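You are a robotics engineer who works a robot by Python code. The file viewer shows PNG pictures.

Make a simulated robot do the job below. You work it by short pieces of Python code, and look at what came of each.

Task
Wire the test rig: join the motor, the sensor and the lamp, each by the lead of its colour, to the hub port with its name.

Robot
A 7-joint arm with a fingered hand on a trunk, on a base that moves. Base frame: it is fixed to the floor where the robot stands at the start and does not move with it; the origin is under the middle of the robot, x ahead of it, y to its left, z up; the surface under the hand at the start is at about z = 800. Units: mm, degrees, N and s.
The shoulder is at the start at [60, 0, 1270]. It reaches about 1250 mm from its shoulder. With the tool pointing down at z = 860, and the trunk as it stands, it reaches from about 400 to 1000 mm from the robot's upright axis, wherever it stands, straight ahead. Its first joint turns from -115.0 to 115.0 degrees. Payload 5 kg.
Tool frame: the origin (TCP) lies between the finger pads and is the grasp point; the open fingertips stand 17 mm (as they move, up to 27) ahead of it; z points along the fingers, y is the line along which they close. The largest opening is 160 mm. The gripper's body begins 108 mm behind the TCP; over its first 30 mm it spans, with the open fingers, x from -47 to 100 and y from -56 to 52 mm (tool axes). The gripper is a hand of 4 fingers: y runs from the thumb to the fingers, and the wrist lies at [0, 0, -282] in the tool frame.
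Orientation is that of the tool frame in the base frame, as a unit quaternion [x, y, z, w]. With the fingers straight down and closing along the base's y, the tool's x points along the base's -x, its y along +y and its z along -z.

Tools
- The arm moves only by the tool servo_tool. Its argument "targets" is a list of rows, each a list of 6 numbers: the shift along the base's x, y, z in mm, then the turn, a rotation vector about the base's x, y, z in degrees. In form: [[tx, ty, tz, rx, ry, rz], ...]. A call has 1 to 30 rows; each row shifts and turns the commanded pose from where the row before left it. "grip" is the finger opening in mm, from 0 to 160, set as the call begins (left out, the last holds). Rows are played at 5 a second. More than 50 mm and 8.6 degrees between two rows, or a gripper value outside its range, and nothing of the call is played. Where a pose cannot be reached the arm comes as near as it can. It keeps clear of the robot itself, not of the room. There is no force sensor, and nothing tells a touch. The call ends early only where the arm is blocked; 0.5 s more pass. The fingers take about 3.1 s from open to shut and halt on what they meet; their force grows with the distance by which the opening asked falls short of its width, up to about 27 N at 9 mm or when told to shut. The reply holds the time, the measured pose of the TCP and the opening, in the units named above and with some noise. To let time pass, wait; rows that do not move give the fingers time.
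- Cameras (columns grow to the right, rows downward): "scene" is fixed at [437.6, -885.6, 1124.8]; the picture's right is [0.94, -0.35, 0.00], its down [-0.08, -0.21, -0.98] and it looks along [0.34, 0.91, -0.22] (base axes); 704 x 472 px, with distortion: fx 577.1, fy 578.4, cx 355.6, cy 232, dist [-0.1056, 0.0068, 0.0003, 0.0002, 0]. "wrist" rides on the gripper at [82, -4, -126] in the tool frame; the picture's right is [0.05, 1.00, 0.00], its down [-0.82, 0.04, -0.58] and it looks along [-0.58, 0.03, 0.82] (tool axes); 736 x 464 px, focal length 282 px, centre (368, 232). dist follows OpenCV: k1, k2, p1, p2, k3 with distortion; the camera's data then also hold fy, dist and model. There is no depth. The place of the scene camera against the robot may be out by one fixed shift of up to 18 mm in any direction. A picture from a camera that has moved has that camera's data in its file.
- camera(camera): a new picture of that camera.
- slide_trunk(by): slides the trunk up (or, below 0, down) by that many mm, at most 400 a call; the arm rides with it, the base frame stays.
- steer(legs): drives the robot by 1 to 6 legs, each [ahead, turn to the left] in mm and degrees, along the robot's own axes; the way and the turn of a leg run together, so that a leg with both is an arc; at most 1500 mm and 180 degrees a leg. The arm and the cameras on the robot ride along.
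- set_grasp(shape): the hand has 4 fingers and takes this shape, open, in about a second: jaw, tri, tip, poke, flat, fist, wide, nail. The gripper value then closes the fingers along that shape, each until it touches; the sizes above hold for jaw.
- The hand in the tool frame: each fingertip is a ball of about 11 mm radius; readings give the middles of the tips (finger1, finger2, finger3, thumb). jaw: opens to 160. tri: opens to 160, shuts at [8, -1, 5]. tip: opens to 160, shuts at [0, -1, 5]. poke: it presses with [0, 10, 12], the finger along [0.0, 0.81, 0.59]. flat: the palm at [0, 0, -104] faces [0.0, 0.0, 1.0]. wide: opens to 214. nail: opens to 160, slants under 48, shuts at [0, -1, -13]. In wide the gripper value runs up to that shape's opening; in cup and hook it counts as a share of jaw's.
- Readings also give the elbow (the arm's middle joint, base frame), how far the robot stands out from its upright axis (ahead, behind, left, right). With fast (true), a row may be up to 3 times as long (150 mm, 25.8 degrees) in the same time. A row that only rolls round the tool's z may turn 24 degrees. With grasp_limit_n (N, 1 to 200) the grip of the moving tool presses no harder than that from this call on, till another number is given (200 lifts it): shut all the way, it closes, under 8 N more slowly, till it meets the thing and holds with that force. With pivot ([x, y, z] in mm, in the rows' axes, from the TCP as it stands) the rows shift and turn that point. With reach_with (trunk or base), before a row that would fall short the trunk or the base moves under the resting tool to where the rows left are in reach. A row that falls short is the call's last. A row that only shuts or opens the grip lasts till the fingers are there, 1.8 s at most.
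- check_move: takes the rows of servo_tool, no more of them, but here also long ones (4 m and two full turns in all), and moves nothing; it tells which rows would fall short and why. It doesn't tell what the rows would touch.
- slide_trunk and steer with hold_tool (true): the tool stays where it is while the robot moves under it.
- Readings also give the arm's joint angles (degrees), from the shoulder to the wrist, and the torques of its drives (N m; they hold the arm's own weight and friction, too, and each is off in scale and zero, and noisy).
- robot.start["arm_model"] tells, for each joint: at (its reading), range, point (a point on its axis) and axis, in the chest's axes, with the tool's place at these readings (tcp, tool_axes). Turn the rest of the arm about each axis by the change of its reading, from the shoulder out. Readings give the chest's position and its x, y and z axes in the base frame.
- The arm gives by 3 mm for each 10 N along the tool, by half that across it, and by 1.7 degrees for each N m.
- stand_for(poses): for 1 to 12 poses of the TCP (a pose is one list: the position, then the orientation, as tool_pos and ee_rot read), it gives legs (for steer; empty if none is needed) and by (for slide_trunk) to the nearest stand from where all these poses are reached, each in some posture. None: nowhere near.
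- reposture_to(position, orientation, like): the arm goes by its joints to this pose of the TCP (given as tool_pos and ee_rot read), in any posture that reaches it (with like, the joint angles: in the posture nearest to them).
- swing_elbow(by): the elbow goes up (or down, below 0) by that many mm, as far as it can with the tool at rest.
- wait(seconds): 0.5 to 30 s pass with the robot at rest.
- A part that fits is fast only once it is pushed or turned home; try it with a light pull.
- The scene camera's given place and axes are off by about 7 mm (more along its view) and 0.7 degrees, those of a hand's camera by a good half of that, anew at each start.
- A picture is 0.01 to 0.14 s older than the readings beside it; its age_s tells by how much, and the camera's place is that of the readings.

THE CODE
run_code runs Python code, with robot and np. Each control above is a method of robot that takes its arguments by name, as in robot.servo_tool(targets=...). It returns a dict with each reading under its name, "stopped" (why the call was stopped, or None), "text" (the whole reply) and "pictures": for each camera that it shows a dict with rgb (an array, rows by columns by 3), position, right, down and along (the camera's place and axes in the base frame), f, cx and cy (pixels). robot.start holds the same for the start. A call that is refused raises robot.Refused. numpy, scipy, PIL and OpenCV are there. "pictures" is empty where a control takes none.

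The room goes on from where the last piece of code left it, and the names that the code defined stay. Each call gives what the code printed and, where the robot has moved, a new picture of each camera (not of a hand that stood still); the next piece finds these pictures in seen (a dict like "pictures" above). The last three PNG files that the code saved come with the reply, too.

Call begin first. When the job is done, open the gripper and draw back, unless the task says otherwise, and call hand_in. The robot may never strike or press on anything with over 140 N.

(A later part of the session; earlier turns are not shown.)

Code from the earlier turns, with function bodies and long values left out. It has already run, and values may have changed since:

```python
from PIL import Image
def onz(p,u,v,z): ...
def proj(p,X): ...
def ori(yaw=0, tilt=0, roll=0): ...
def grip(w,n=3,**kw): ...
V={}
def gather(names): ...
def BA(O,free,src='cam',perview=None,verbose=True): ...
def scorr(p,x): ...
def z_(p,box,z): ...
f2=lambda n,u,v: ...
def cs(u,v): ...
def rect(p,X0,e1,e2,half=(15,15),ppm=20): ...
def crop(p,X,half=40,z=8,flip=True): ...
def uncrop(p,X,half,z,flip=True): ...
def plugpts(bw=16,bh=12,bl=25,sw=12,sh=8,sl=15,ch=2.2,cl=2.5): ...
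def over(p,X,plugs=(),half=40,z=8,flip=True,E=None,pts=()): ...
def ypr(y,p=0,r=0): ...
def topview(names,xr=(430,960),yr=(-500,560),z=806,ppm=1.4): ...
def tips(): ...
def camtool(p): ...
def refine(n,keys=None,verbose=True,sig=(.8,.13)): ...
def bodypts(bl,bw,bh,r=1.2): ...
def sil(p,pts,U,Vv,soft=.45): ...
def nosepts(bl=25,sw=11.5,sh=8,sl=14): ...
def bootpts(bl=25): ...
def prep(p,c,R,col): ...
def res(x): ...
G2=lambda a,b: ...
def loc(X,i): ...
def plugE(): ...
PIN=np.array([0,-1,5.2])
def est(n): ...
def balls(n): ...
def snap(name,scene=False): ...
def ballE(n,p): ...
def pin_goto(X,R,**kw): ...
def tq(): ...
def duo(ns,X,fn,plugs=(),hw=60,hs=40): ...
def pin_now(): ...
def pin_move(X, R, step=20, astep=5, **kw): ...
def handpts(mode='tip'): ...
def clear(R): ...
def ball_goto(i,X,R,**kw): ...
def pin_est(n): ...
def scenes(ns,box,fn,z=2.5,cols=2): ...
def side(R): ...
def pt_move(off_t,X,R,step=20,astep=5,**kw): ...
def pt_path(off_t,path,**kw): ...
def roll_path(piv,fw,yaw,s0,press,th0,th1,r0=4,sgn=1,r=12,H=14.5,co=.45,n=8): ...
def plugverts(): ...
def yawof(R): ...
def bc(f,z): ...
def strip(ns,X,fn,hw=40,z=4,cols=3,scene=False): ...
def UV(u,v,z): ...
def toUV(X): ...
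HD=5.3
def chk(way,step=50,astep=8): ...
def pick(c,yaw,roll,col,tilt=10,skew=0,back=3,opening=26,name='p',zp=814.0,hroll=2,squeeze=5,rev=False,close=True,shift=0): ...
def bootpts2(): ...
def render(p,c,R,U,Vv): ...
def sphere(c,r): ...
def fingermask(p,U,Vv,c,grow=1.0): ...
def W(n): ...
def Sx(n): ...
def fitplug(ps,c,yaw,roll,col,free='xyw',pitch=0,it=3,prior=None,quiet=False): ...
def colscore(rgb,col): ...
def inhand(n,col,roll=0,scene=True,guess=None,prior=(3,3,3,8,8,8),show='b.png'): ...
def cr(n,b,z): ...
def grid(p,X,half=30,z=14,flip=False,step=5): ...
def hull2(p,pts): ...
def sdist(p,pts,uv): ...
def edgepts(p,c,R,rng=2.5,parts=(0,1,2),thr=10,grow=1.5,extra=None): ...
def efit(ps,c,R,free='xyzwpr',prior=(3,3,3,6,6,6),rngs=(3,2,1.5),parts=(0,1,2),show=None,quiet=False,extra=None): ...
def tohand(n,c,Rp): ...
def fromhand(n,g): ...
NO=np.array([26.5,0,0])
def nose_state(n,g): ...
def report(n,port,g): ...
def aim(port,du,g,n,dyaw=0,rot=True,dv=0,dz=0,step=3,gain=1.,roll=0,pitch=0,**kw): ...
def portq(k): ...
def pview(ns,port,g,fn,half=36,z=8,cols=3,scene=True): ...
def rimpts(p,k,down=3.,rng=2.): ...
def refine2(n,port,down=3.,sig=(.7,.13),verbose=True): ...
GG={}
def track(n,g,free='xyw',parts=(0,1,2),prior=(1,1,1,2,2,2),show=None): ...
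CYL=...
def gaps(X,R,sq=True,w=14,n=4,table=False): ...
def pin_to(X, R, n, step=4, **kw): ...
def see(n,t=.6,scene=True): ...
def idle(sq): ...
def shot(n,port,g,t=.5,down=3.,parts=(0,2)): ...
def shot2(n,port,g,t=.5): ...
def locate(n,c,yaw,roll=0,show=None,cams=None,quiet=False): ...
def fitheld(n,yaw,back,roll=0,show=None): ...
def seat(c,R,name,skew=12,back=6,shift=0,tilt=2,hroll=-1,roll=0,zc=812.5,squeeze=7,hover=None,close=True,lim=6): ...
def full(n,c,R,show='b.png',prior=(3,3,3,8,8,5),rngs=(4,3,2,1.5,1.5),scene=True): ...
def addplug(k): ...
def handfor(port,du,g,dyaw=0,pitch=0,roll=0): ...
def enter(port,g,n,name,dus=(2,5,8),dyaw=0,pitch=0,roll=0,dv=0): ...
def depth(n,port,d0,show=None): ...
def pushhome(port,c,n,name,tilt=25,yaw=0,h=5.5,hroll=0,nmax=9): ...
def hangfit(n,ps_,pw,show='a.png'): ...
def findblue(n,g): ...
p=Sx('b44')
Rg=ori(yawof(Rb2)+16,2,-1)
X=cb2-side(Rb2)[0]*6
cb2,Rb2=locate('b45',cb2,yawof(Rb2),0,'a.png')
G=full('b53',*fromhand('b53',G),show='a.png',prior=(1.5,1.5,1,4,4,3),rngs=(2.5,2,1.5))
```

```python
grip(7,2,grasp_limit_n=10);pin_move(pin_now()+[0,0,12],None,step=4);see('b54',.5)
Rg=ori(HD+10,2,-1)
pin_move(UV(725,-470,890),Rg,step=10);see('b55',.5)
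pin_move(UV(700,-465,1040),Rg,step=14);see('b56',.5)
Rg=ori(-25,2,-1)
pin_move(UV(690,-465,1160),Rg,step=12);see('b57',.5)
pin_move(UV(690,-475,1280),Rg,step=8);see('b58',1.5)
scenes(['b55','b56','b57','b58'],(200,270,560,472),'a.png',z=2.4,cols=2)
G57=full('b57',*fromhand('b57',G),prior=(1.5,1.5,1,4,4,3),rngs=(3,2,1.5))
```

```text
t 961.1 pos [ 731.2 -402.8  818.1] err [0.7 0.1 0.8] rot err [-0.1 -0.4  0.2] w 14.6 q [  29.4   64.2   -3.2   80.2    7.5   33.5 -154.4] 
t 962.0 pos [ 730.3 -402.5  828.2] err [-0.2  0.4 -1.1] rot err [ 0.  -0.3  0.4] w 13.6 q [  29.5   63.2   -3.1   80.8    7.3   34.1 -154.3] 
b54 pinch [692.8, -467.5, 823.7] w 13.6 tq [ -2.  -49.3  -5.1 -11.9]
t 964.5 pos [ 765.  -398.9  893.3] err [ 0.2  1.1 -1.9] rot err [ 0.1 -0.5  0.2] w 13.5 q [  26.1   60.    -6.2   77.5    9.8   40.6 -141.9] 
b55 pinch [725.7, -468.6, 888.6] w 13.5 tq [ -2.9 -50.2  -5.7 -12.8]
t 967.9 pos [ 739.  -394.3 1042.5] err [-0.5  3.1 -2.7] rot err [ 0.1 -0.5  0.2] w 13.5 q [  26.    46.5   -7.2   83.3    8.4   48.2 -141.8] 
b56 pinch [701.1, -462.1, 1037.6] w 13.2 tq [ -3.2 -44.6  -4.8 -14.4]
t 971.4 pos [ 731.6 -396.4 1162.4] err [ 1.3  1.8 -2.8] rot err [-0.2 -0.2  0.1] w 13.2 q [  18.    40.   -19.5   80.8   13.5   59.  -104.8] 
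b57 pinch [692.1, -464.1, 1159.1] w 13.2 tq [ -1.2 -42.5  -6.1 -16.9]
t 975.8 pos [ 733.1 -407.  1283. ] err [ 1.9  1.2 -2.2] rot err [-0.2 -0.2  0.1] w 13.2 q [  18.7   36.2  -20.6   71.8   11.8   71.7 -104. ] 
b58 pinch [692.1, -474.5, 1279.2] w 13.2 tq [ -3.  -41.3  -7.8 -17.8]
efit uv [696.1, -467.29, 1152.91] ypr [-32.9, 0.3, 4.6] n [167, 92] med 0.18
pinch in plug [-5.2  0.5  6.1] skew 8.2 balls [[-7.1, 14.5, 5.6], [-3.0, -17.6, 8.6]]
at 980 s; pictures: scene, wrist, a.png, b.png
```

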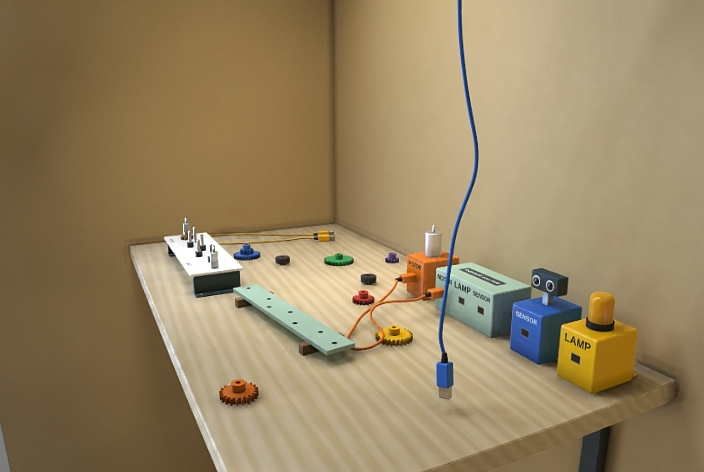

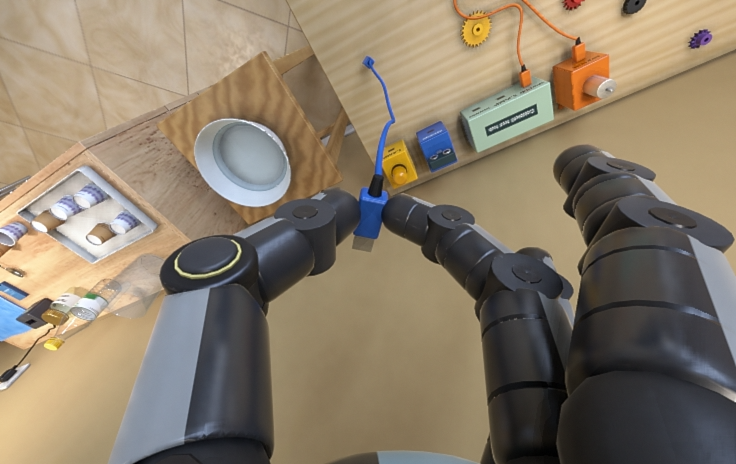

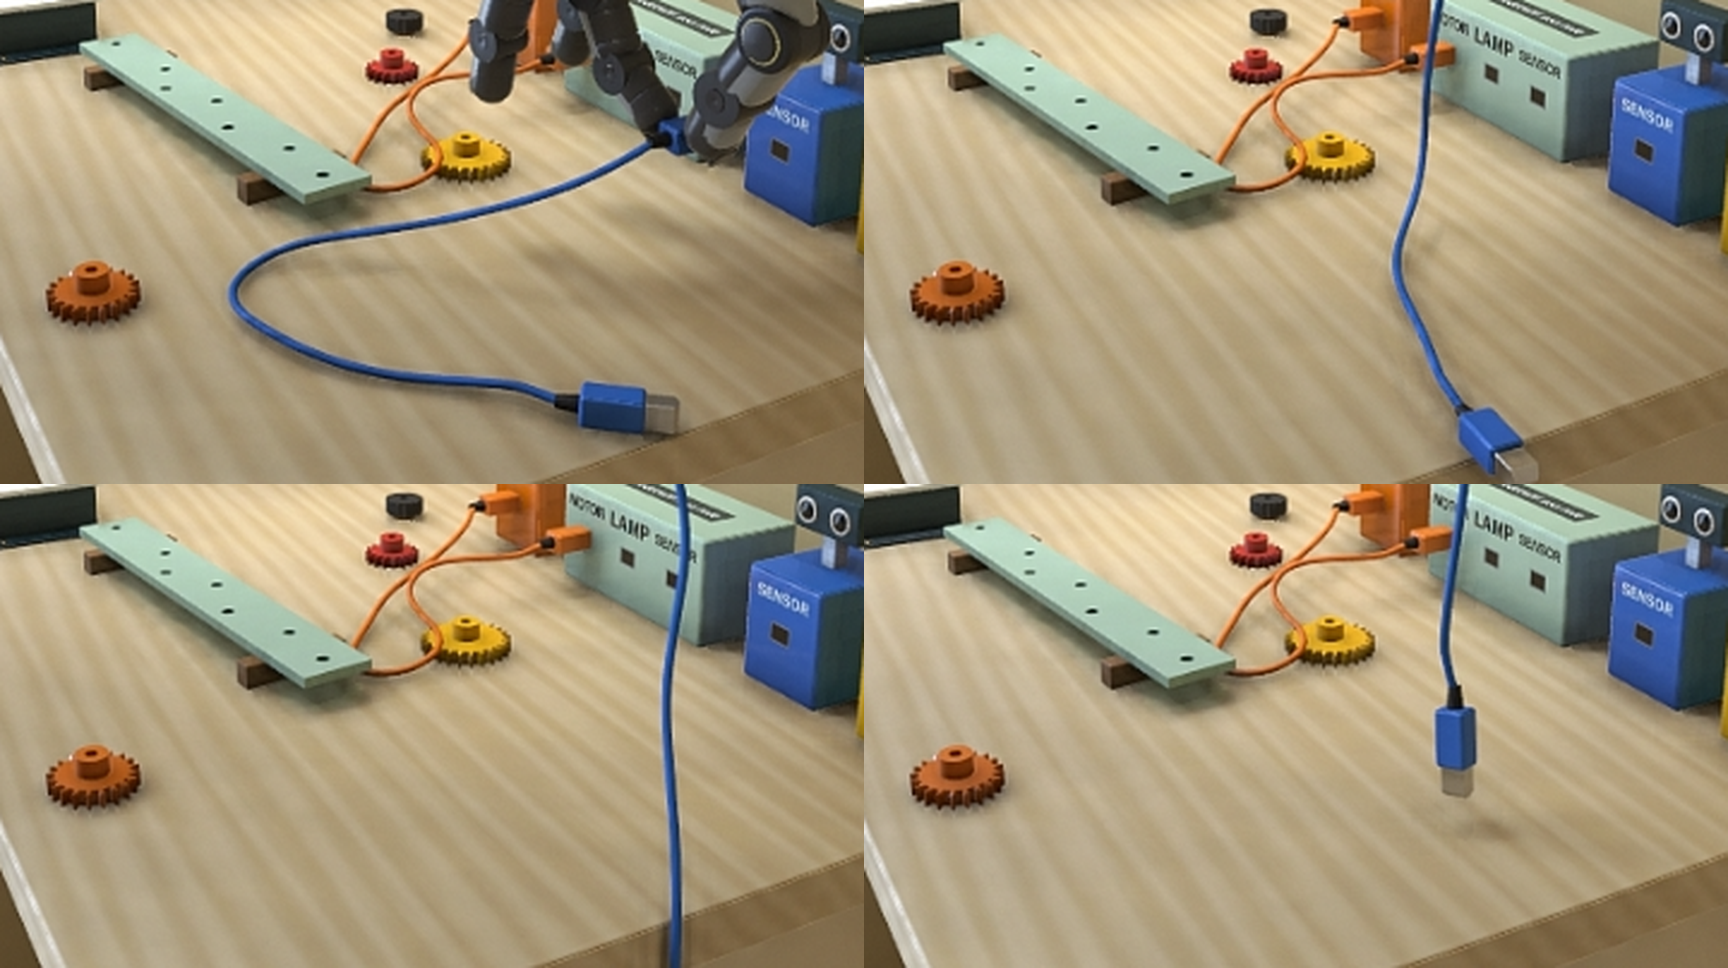

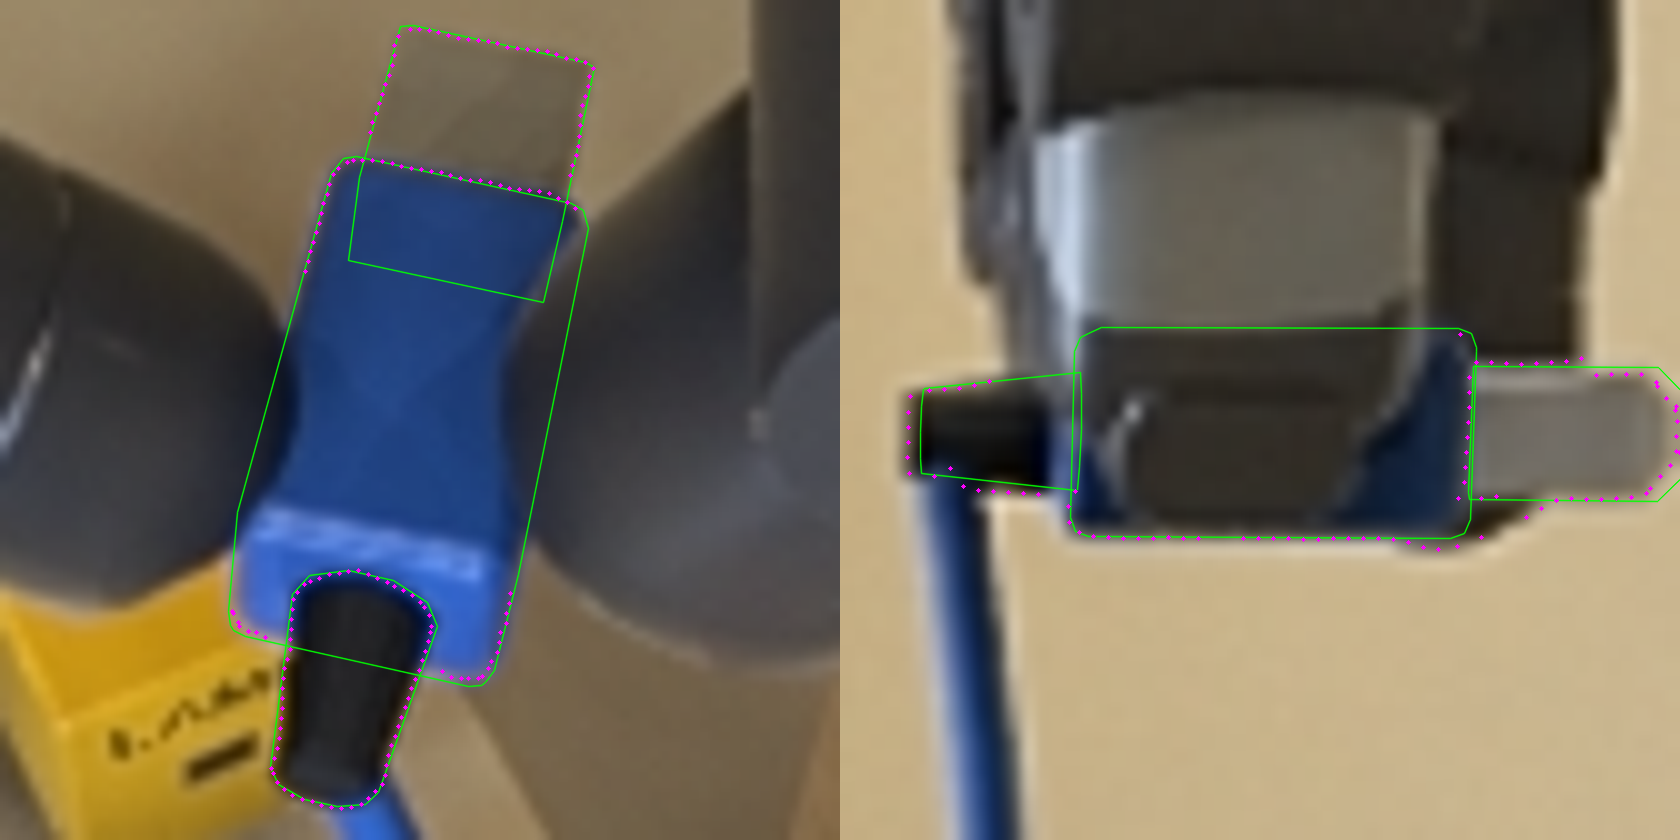

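```python
c,R=hangfit('b58',(445,374),(369,63),'a.png')
Image.fromarray(np.hstack([over(Sx('b58'),c,(),30,10,False),over(Sx('b58'),c,[(c,R)],30,10,False),over(W('b58'),c,(),12,25)])).save('c.png')
for n in['b53','b54','b55','b56','b57','b58']:
    g=track(n,G,'xywr',prior=(1,1,1,3,3,5));print(n,np.round(g[0],2).tolist(),np.round((G[1].inv()*g[1]).as_euler('ZYX',degrees=True),1),V[n]['ft'][[1,3]].tolist())
Image.fromarray(np.hstack([W(n)['rgb'][165:260,335:410][::-1,::-1] for n in['b53','b54','b55','b56','b57','b58']])).resize((1800,380),Image.BICUBIC).save('b.png')
```

```text
tri [ 673.6 -474.7  841.5] [0.6, 0.6]
[(0.297, 144, 180), (0.306, 127, 164), (0.307, 142, 41), (0.308, 130, 121), (0.309, 147, 38), (0.309, 143, 41), (0.314, 135, 120), (0.341, 149, 77), (0.376, 148, 78)]
centre [ 671.9 -477.9  842. ] nose z 815.5470050579843
b53 [-4.51, -2.16, 10.02] [ 0.  -0.   0.3] [[-1.1, 15.2, 4.9], [0.3, -20.1, 3.0]]
b54 [-3.78, -1.9, 9.98] [ 1.5 -0.   2.7] [[-0.1, 13.2, 4.3], [0.4, -19.3, 4.5]]
b55 [-3.75, -1.76, 9.98] [ 1.6 -0.   4.8] [[-0.1, 13.2, 4.3], [0.4, -19.3, 4.5]]
b56 [-3.94, -1.5, 9.98] [ 2.5 -0.   9.4] [[-0.1, 13.2, 4.3], [0.4, -19.3, 4.5]]
b57 [-3.81, -1.66, 9.98] [ 2.1 -0.   4.2] [[-0.1, 13.2, 4.3], [0.4, -19.3, 4.5]]
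b58 [-3.79, -1.62, 9.98] [ 2.2 -0.   4.1] [[-0.1, 13.2, 4.3], [0.4, -19.3, 4.5]]
at 980 s; pictures: c.png, b.png
```

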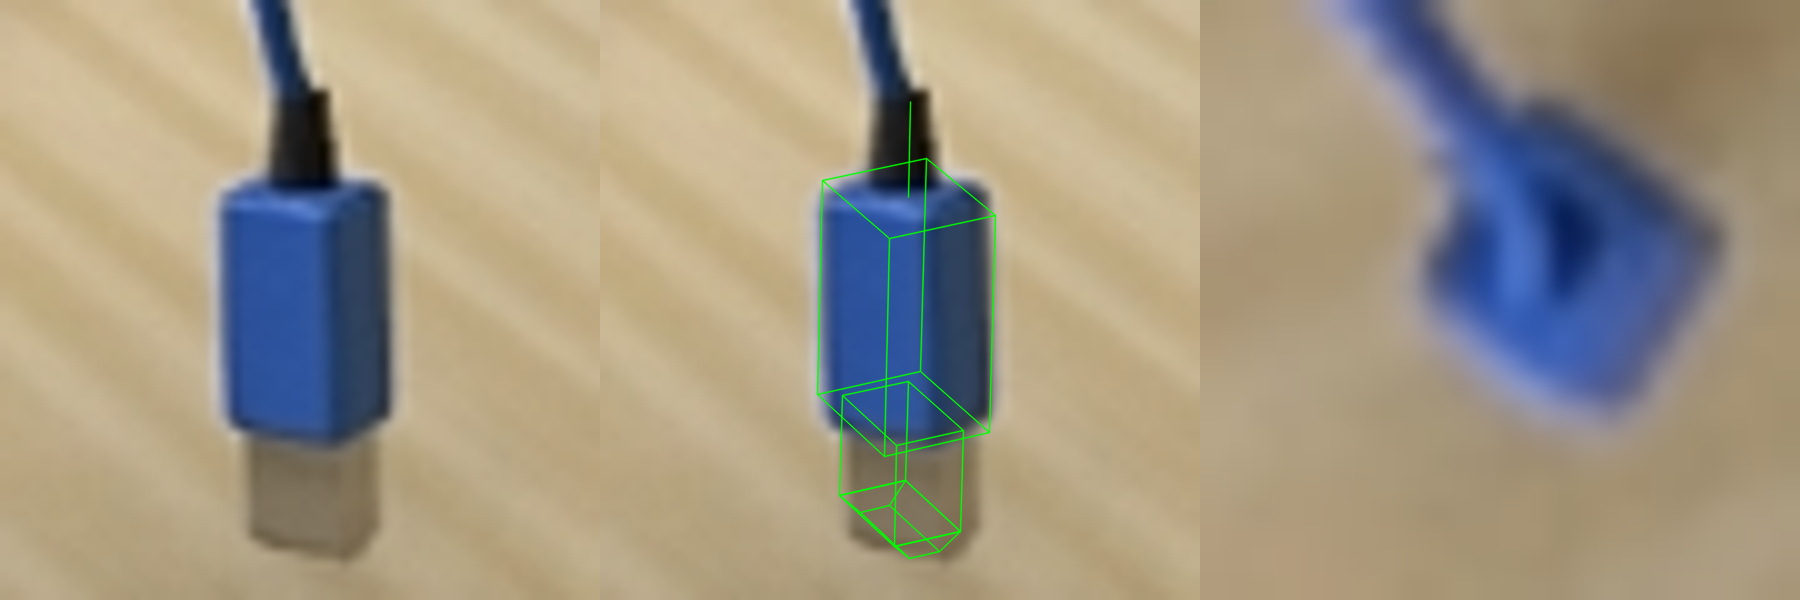

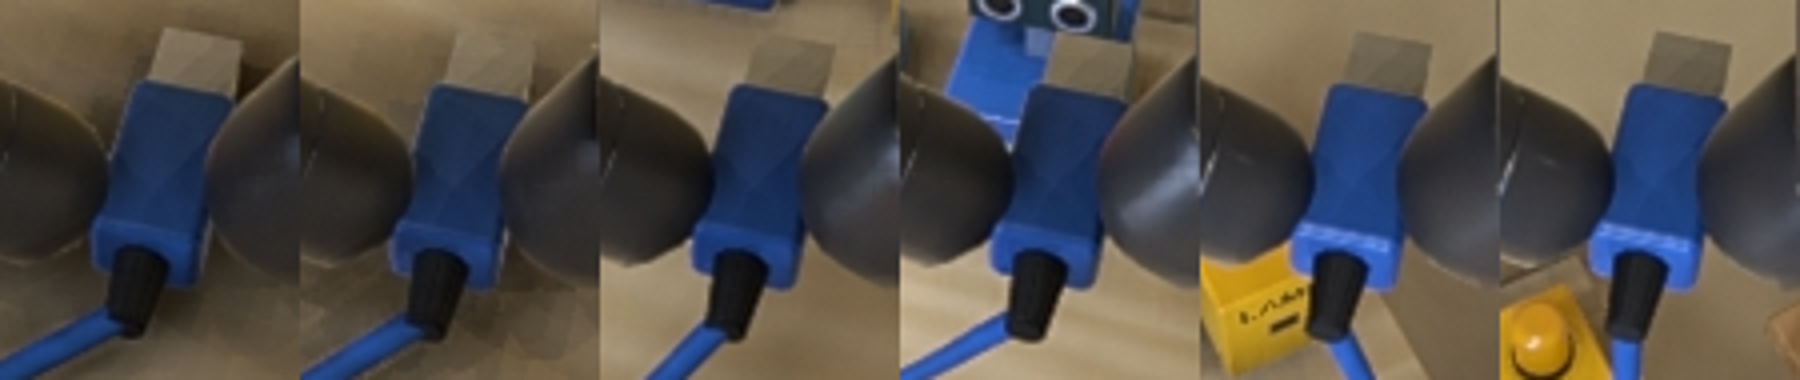

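```python
n='b58';ims=[];ims2=[]
for f in(26,121):
    c1,R1=efit([Sx(n),W(n)],c,ypr(f,89.5,0),'xyz',prior=(5,5,5,15,15,15),rngs=(3,2,1.5),quiet=True)
    ims.append(over(Sx(n),c1,[(c1,R1)],26,12,False));ims2.append(over(W(n),c1,[(c1,R1)],12,26))
ims.append(over(Sx(n),c1,(),26,12,False));ims2.append(over(W(n),c1,(),12,26))
Image.fromarray(np.vstack([np.hstack(ims),np.hstack(ims2)])).save('c.png')
```

```text
at 980 s; pictures: c.png
```

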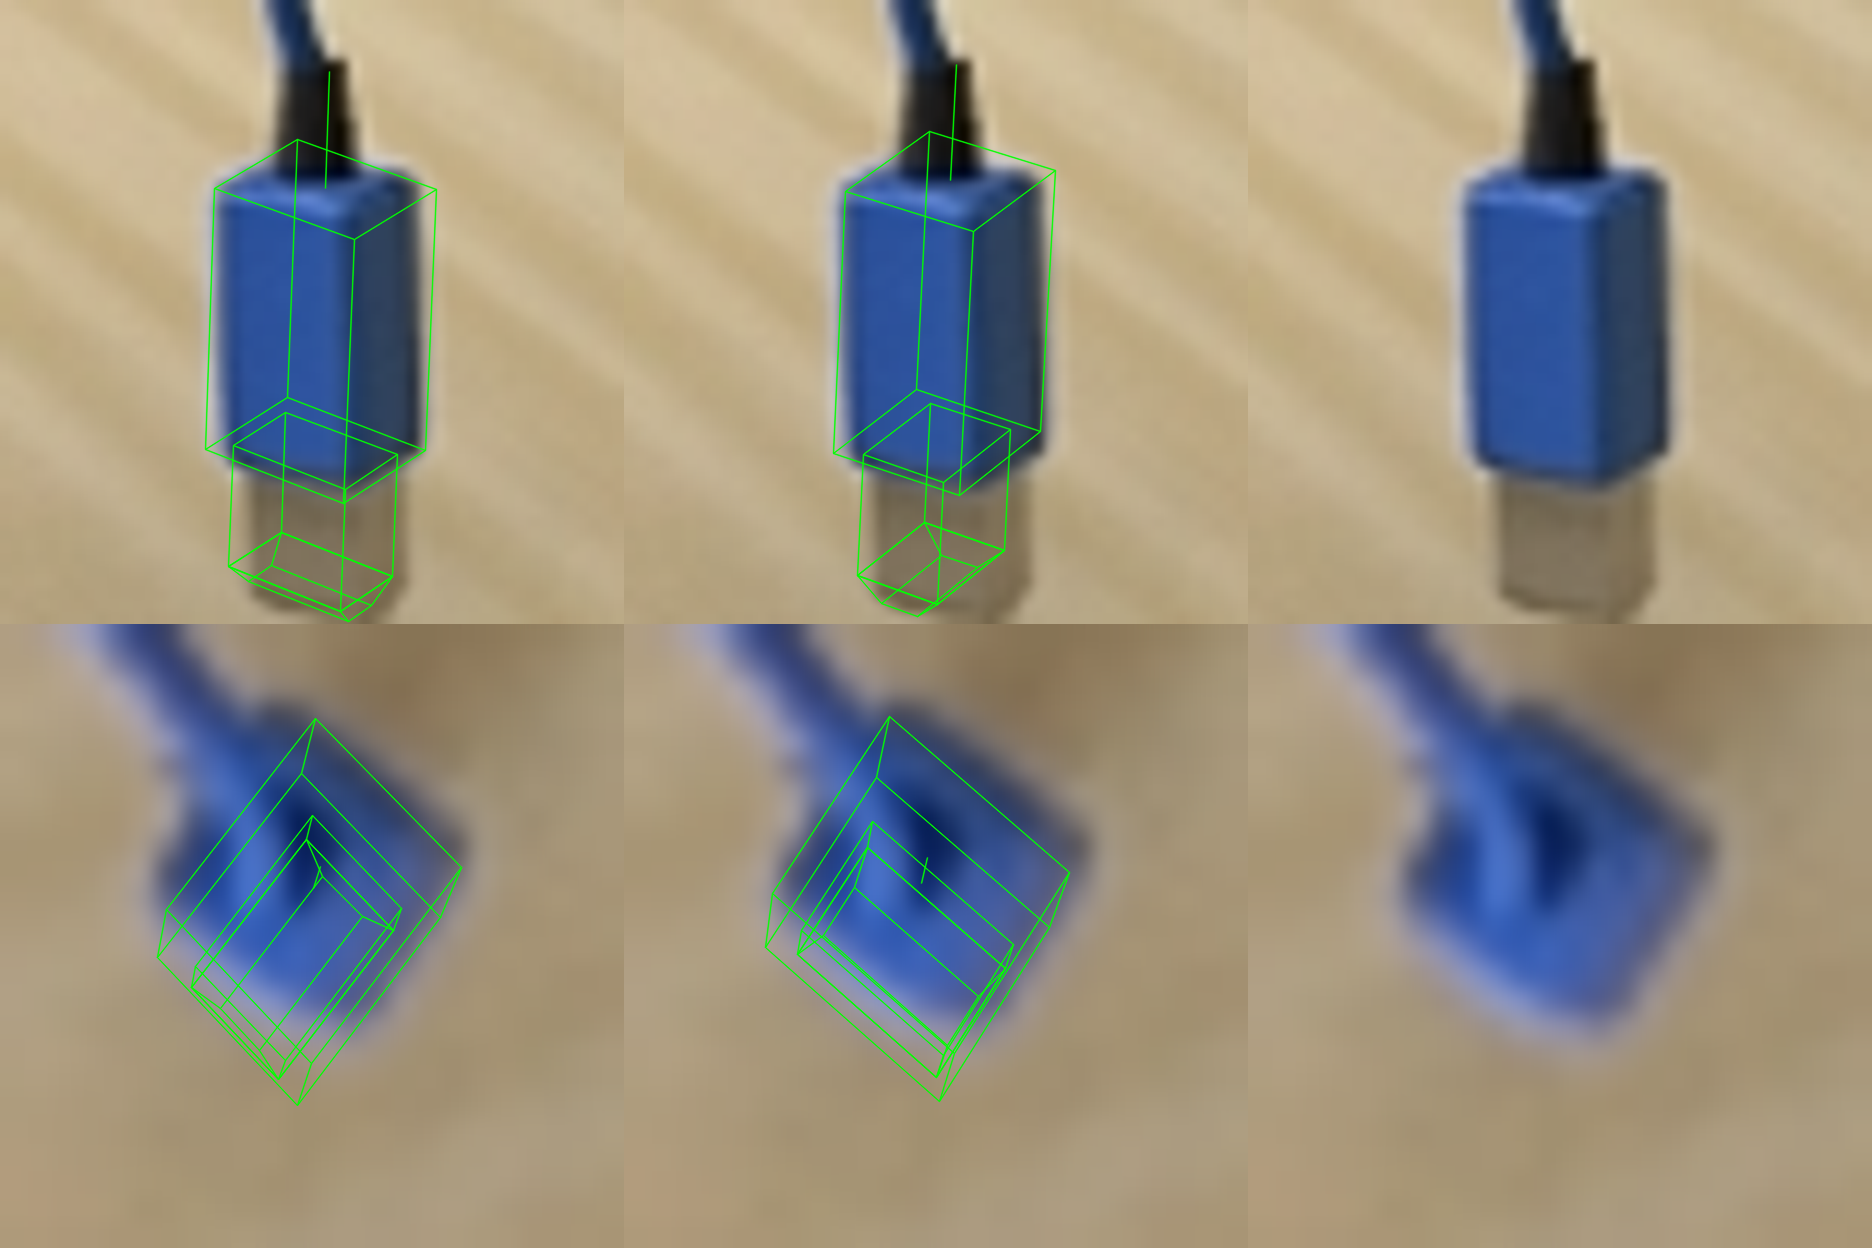

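```python
pin_move(UV(800,-452,1283),None,step=8);see('b59',1.5)
g=UV(782,-455,845);print(proj(Sx('b59'),g),proj(W('b59'),g))
X0=pin_now();d=np.array([np.cos(np.radians(210)),np.sin(np.radians(210)),0])
pin_move(X0+[0,0,-15],None,step=4);see('b60',.5)
pin_move(X0+d*50+[0,0,-27],None,step=5);see('b61',.5)
pin_move(X0+d*95+[0,0,-55],None,step=6);see('b62',.5)
scenes(['b59','b60','b61','b62'],(450,310,570,410),'a.png',z=5)
```

```text
t 983.2 pos [ 841.3 -373.4 1287. ] err [ 2.7  1.7 -1.2] rot err [-0.2 -0.1  0.1] w 13.1 q [ 16.8  47.6 -19.7  50.6  13.5  81.4 -97. ] 
b59 pinch [802.8, -450.8, 1282.3] w 13.1 tq [ -2.3 -47.5  -5.8 -17. ]
[512.6 344.3] [366.2  62.5]
t 988.3 pos [ 840.6 -374.5 1271. ] err [ 2.   0.6 -2.2] rot err [-0.2 -0.2  0.1] w 13.1 q [ 16.7  47.7 -19.4  52.4  13.5  79.5 -97.2] 
b60 pinch [802.7, -451.4, 1266.8] w 13.1 tq [ -1.7 -47.6  -7.2 -16.5]
t 991.7 pos [ 797.2 -401.2 1259.5] err [ 1.9 -1.1 -1.7] rot err [-0.2 -0.2  0.1] w 13.1 q [  18.3   43.8  -19.4   61.1   12.9   74.7 -100.7] 
b61 pinch [758.2, -472.9, 1255.2] w 13.1 tq [ -2.  -45.   -5.2 -16.9]
t 994.8 pos [ 759.3 -421.3 1231.2] err [ 3.   1.3 -2. ] rot err [-0.2 -0.2  0.1] w 13.1 q [  19.2   41.6  -20.7   69.    13.7   69.3 -104.5] 
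b62 pinch [717.6, -490.4, 1228.0] w 13.1 tq [ -0.4 -43.   -6.5 -16.1]
at 995 s; pictures: scene, wrist, a.png
```

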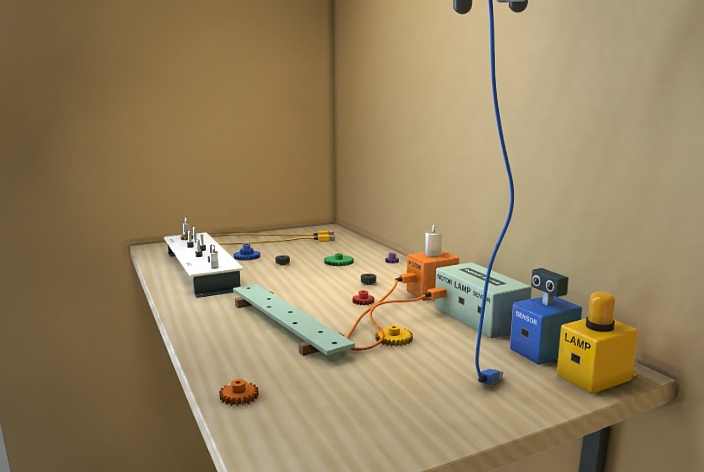

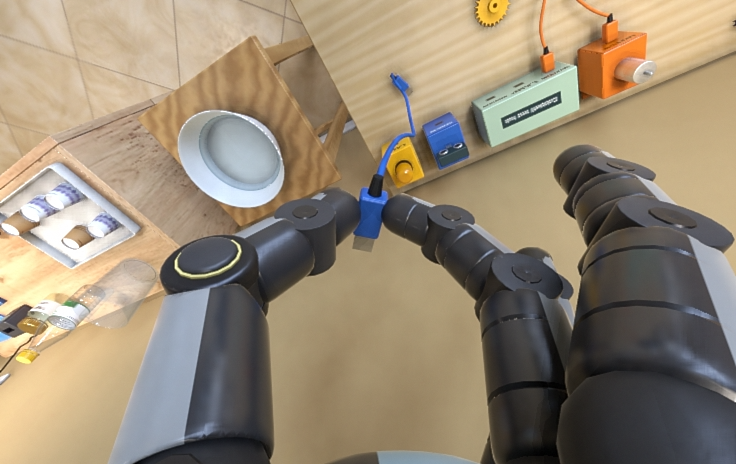

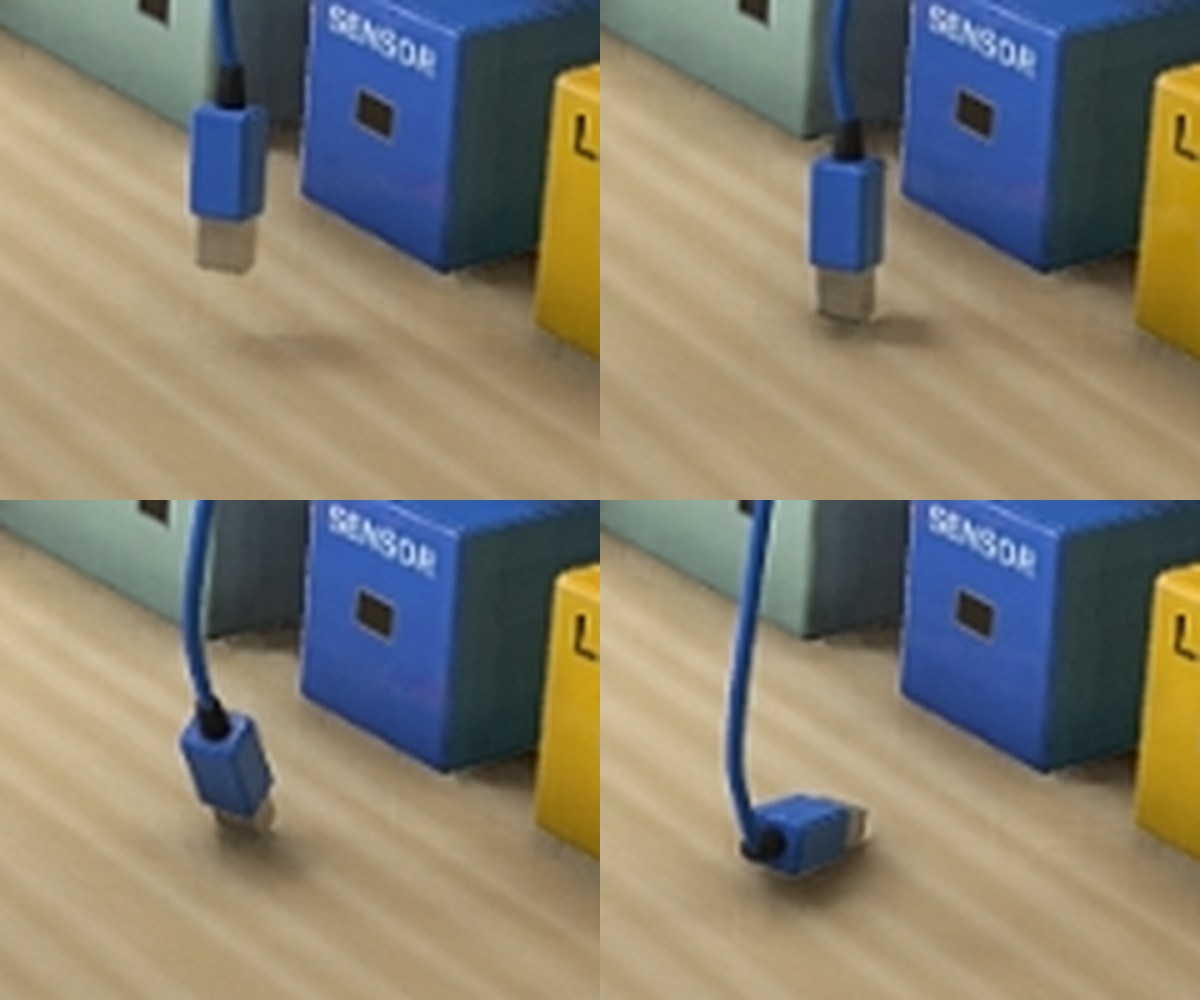

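```python
pin_move(UV(640,-465,1185),None,step=8);see('b63',.5)
pin_move(UV(590,-450,1110),None,step=10);see('b64',.5)
pin_move(UV(610,-440,1010),None,step=10);see('b65',.5)
scenes(['b63','b64','b65'],(260,100,620,440),'a.png',z=1.7,cols=3)
```

```text
t 998.2 pos [ 683.6 -401.9 1187.1] err [ 3.1  0.9 -3.1] rot err [-0.2 -0.2  0.1] w 13.1 q [  18.7   34.7  -20.3   86.9   12.6   58.2 -107.1] 
b63 pinch [644.4, -466.1, 1183.9] w 13.1 tq [ -2.5 -39.   -7.  -15.3]
t 1001.7 pos [ 632.6 -393.9 1112.3] err [ 3.3 -1.4 -2.9] rot err [-0.2 -0.2  0.1] w 13.1 q [  19.5   34.4  -19.9   98.2   14.2   47.4 -110.6] 
b64 pinch [594.9, -450.8, 1108.8] w 13.1 tq [ -2.9 -37.1  -5.7 -12.8]
t 1004.8 pos [ 651.6 -382.2 1012.8] err [ 3.3 -1.5 -2.4] rot err [-0.2 -0.1  0.1] w 13.1 q [  20.    42.4  -17.3   98.6   17.    39.2 -110.9] 
b65 pinch [613.4, -440.5, 1008.7] w 13.1 tq [ -1.1 -40.4  -7.2 -12.5]
at 1005 s; pictures: scene, wrist, a.png
```

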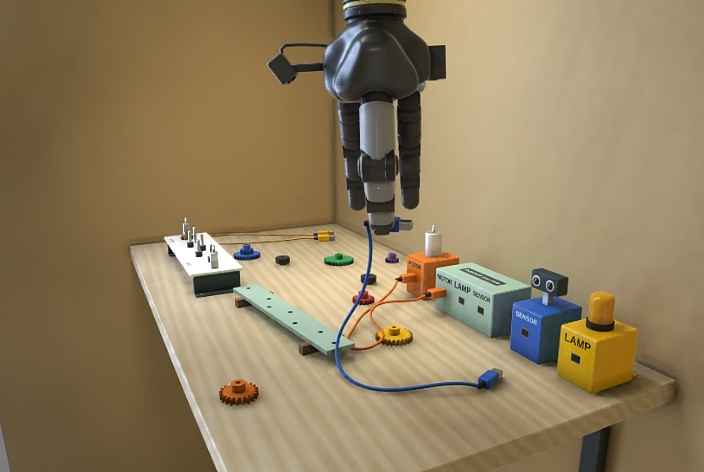

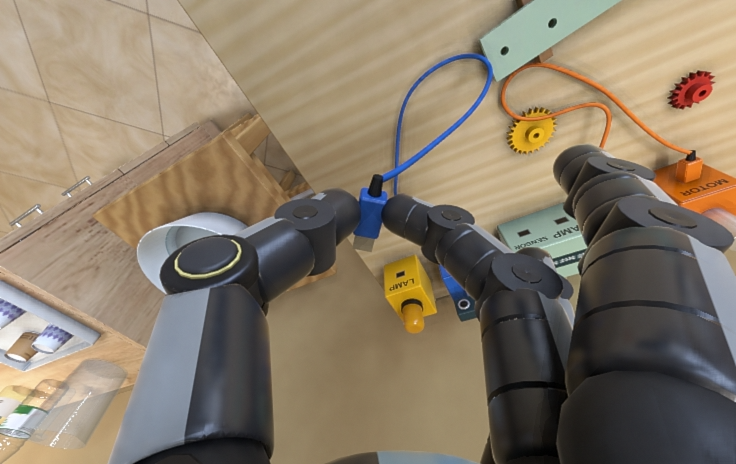

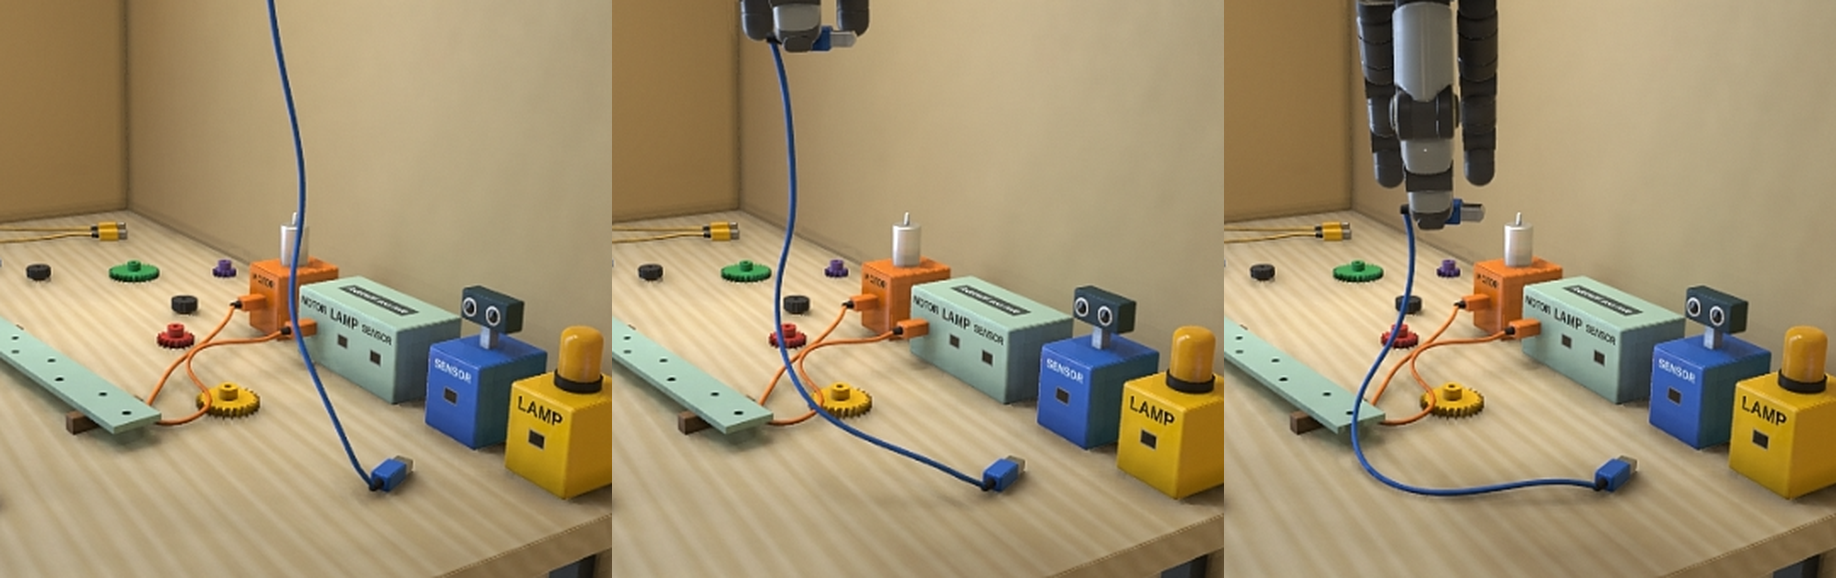

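```python
for n in['b57','b64','b65']:
    g=full(n,*fromhand(n,(np.array([-3.9,-1.7,10.3]),G[1]*ypr(2.2,0,4))),prior=(1.5,1.5,1.5,4,4,3),rngs=(3,2,1.5),show='b.png' if n=='b65' else 'a.png')
    print(n,np.round(g[0],2).tolist(),np.round((G[1].inv()*g[1]).as_euler('ZYX',degrees=True),1),np.round(g[0]+g[1].apply(NO),2).tolist());GG[n]=g
print(G[0],G[0]+G[1].apply(NO))
for dy in(2,4,6):
    for du in(6,8): print(dy,du,gaps(*handfor('S',du,g,dy,-2,1),True,w=10,n=4))
```

```text
efit uv [696.1, -467.29, 1152.91] ypr [-32.9, 0.3, 4.6] n [167, 92] med 0.17
pinch in plug [-5.2  0.5  6.1] skew 8.2 balls [[-7.1, 14.5, 5.6], [-3.0, -17.6, 8.6]]
b57 [-4.84, -1.57, 11.56] [ 2.2 -0.4  4.8] [-31.05, -5.3, 12.77]
efit uv [599.08, -453.95, 1102.65] ypr [-32.3, 0.8, 2.2] n [157, 78] med 0.19
pinch in plug [-5.3  0.2  6.1] skew 7.5 balls [[-7.1, 14.3, 6.1], [-3.4, -17.9, 7.9]]
b64 [-4.92, -1.5, 11.6] [2.9 0.2 2.5] [-31.16, -4.92, 13.07]
efit uv [617.15, -443.44, 1003.06] ypr [-32.4, 0.9, 3.2] n [165, 67] med 0.19
pinch in plug [-4.9  0.3  5.6] skew 7.5 balls [[-6.7, 14.5, 5.4], [-3.0, -17.8, 7.7]]
b65 [-4.52, -1.54, 11.05] [2.8 0.4 3.5] [-30.75, -4.97, 12.61]
[-4.5 -2.2 10. ] [-30.6  -6.9  11.4]
2 6 [(0.3, 'iFd', 'hub'), (1.8, 'iF', 'hub'), (4.7, 'iFm', 'hub'), (6.9, 'thD', 'Sbox')]
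2 8 [(-1.7, 'iFd', 'hub'), (-0.2, 'iF', 'hub'), (2.7, 'iFm', 'hub'), (5.0, 'thD', 'Sbox')]
4 6 [(3.8, 'iFd', 'hub'), (5.3, 'iF', 'hub'), (6.1, 'thD', 'Sbox'), (8.6, 'iFm', 'hub')]
4 8 [(1.8, 'iFd', 'hub'), (3.3, 'iF', 'hub'), (4.1, 'thD', 'Sbox'), (6.6, 'iFm', 'hub')]
6 6 [(5.2, 'thD', 'Sbox'), (7.1, 'iFd', 'hub'), (8.8, 'iF', 'hub'), (9.1, 'th', 'Sbox')]
6 8 [(3.3, 'thD', 'Sbox'), (5.1, 'iFd', 'hub'), (6.8, 'iF', 'hub'), (7.1, 'th', 'Sbox')]
at 1005 s; pictures: a.png, b.png
```

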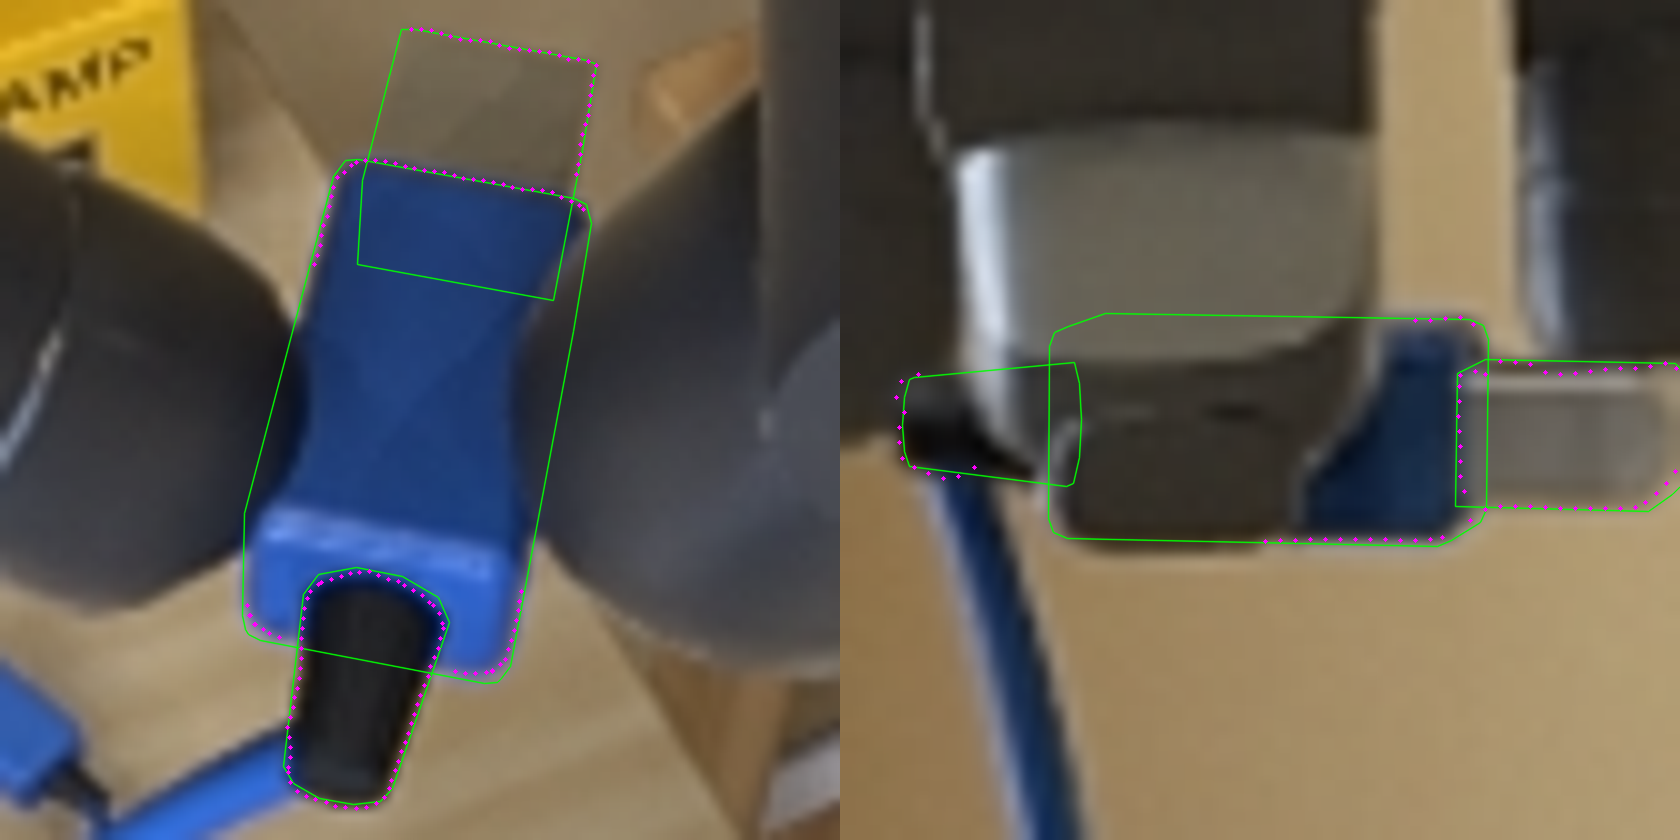

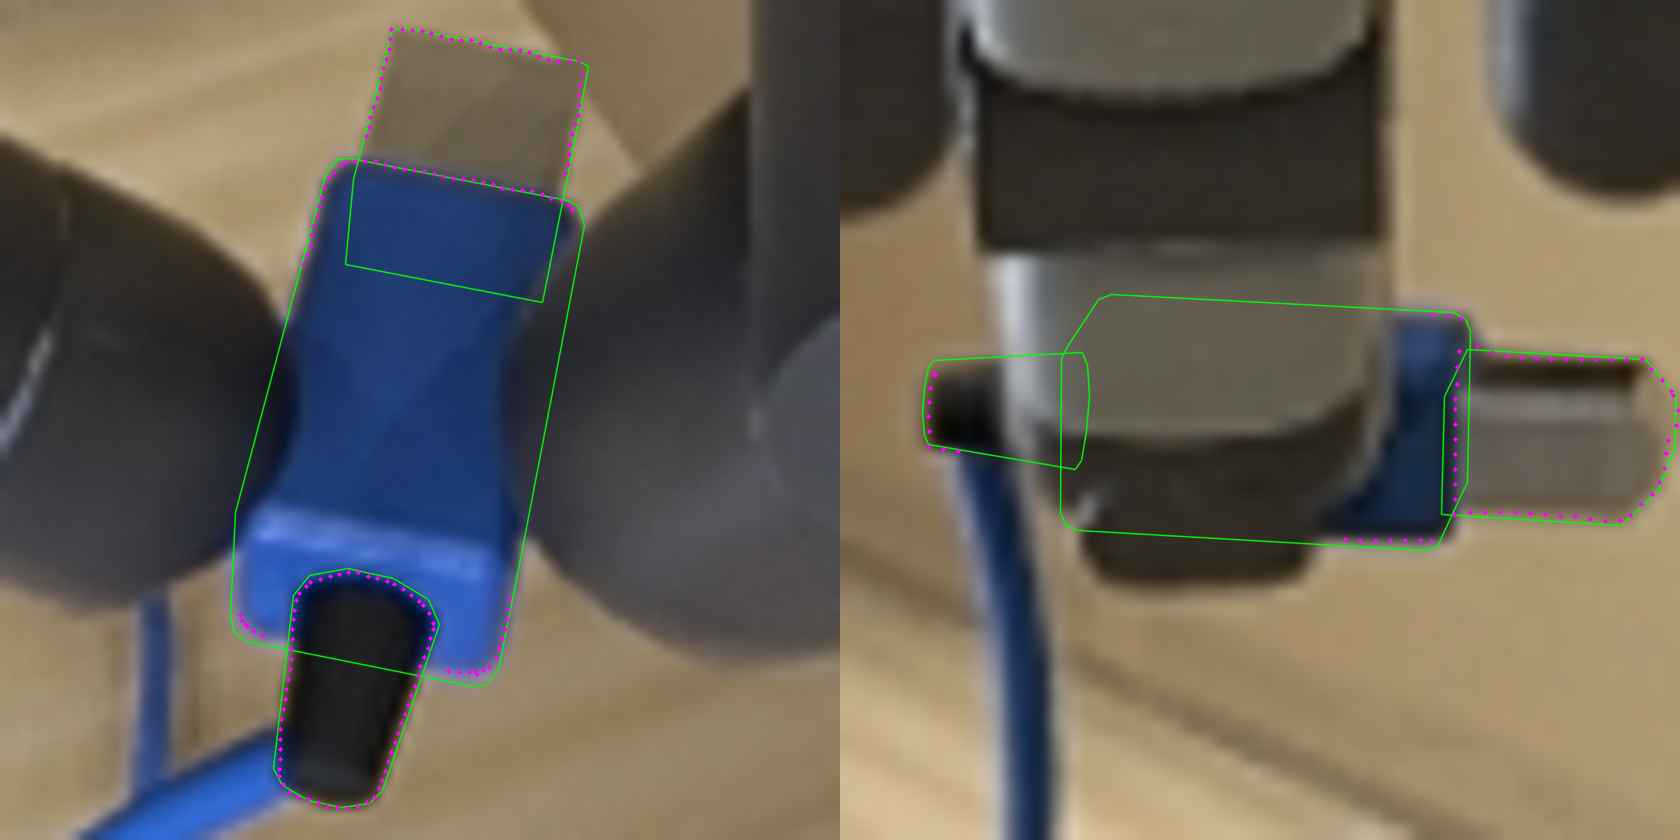

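```python
G53=G;G=(np.array([-4.65,-1.55,11.25]),G53[1]*ypr(2.7,.2,3.6))
kw=dict(dyaw=4,pitch=-1.5,roll=1)
X,Rh=handfor('S',-30,G,**kw)
pin_move(UV(690,-430,940),ori(0,2,-2),step=12);pin_move(X+[0,0,22],Rh,step=10);see('b66');report('b66','S',G)
aim('S',-14,G,'b66',step=5,**kw);shot('b67','S',G)
aim('S',-5,G,'b67',gain=.8,**kw);shot('b68','S',G)
pview(['b67','b68'],'S',G,'a.png',z=10)
scenes(['b66','b68'],(300,270,620,440),'b.png',z=2.8,cols=2)
```

```text
t 1007.6 pos [ 729.9 -364.2  941.5] err [ 3.3 -0.9 -3.7] rot err [ 0.  -0.5  0.3] w 13.1 q [  21.4   51.8  -10.3   88.6   12.1   37.4 -127.2] 
t 1010.5 pos [ 809.7 -348.2  865.8] err [ 4.   0.1 -3.2] rot err [ 0.  -0.6  0.1] w 13.1 q [  22.3   62.    -4.4   77.2    7.2   34.8 -136.9] 
b66 pinch [774.2, -422.3, 863.6] w 13.1 tq [ -2.4 -49.1  -4.3 -12.3]
b66 nose-port [-26.47, 0.23, 22.12] ypr [4.1, -2.3, 0.8]
t 1012.8 pos [ 821.6 -347.2  845.6] err [ 3.3  0.2 -1.7] rot err [ 0.  -0.6  0.3] w 13.1 q [  21.1   65.3   -5.7   73.1    8.5   36.6 -136.9] 
b67 nose-port [-13.35, -0.54, 0.68] ypr [4.0, -1.4, 1.2]
     slip [-0.14, -0.17] -0.7 tq [ -2.8 -51.4  -4.4 -13.6] w 13.1
t 1014.3 pos [ 828.6 -346.7  846.1] err [ 2.1 -0.5 -0.6] rot err [ 0.1 -0.4  0.1] w 13.1 q [  20.9   65.9   -5.8   71.7    8.4   37.3 -136.5] 
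b68 nose-port [-6.26, -0.45, -0.57] ypr [3.9, -1.3, 1.2]
     slip [-0.13, -0.23] -0.8 tq [ -1.5 -49.9  -4.6 -13.2] w 13.1
at 1015 s; pictures: scene, wrist, a.png, b.png
```

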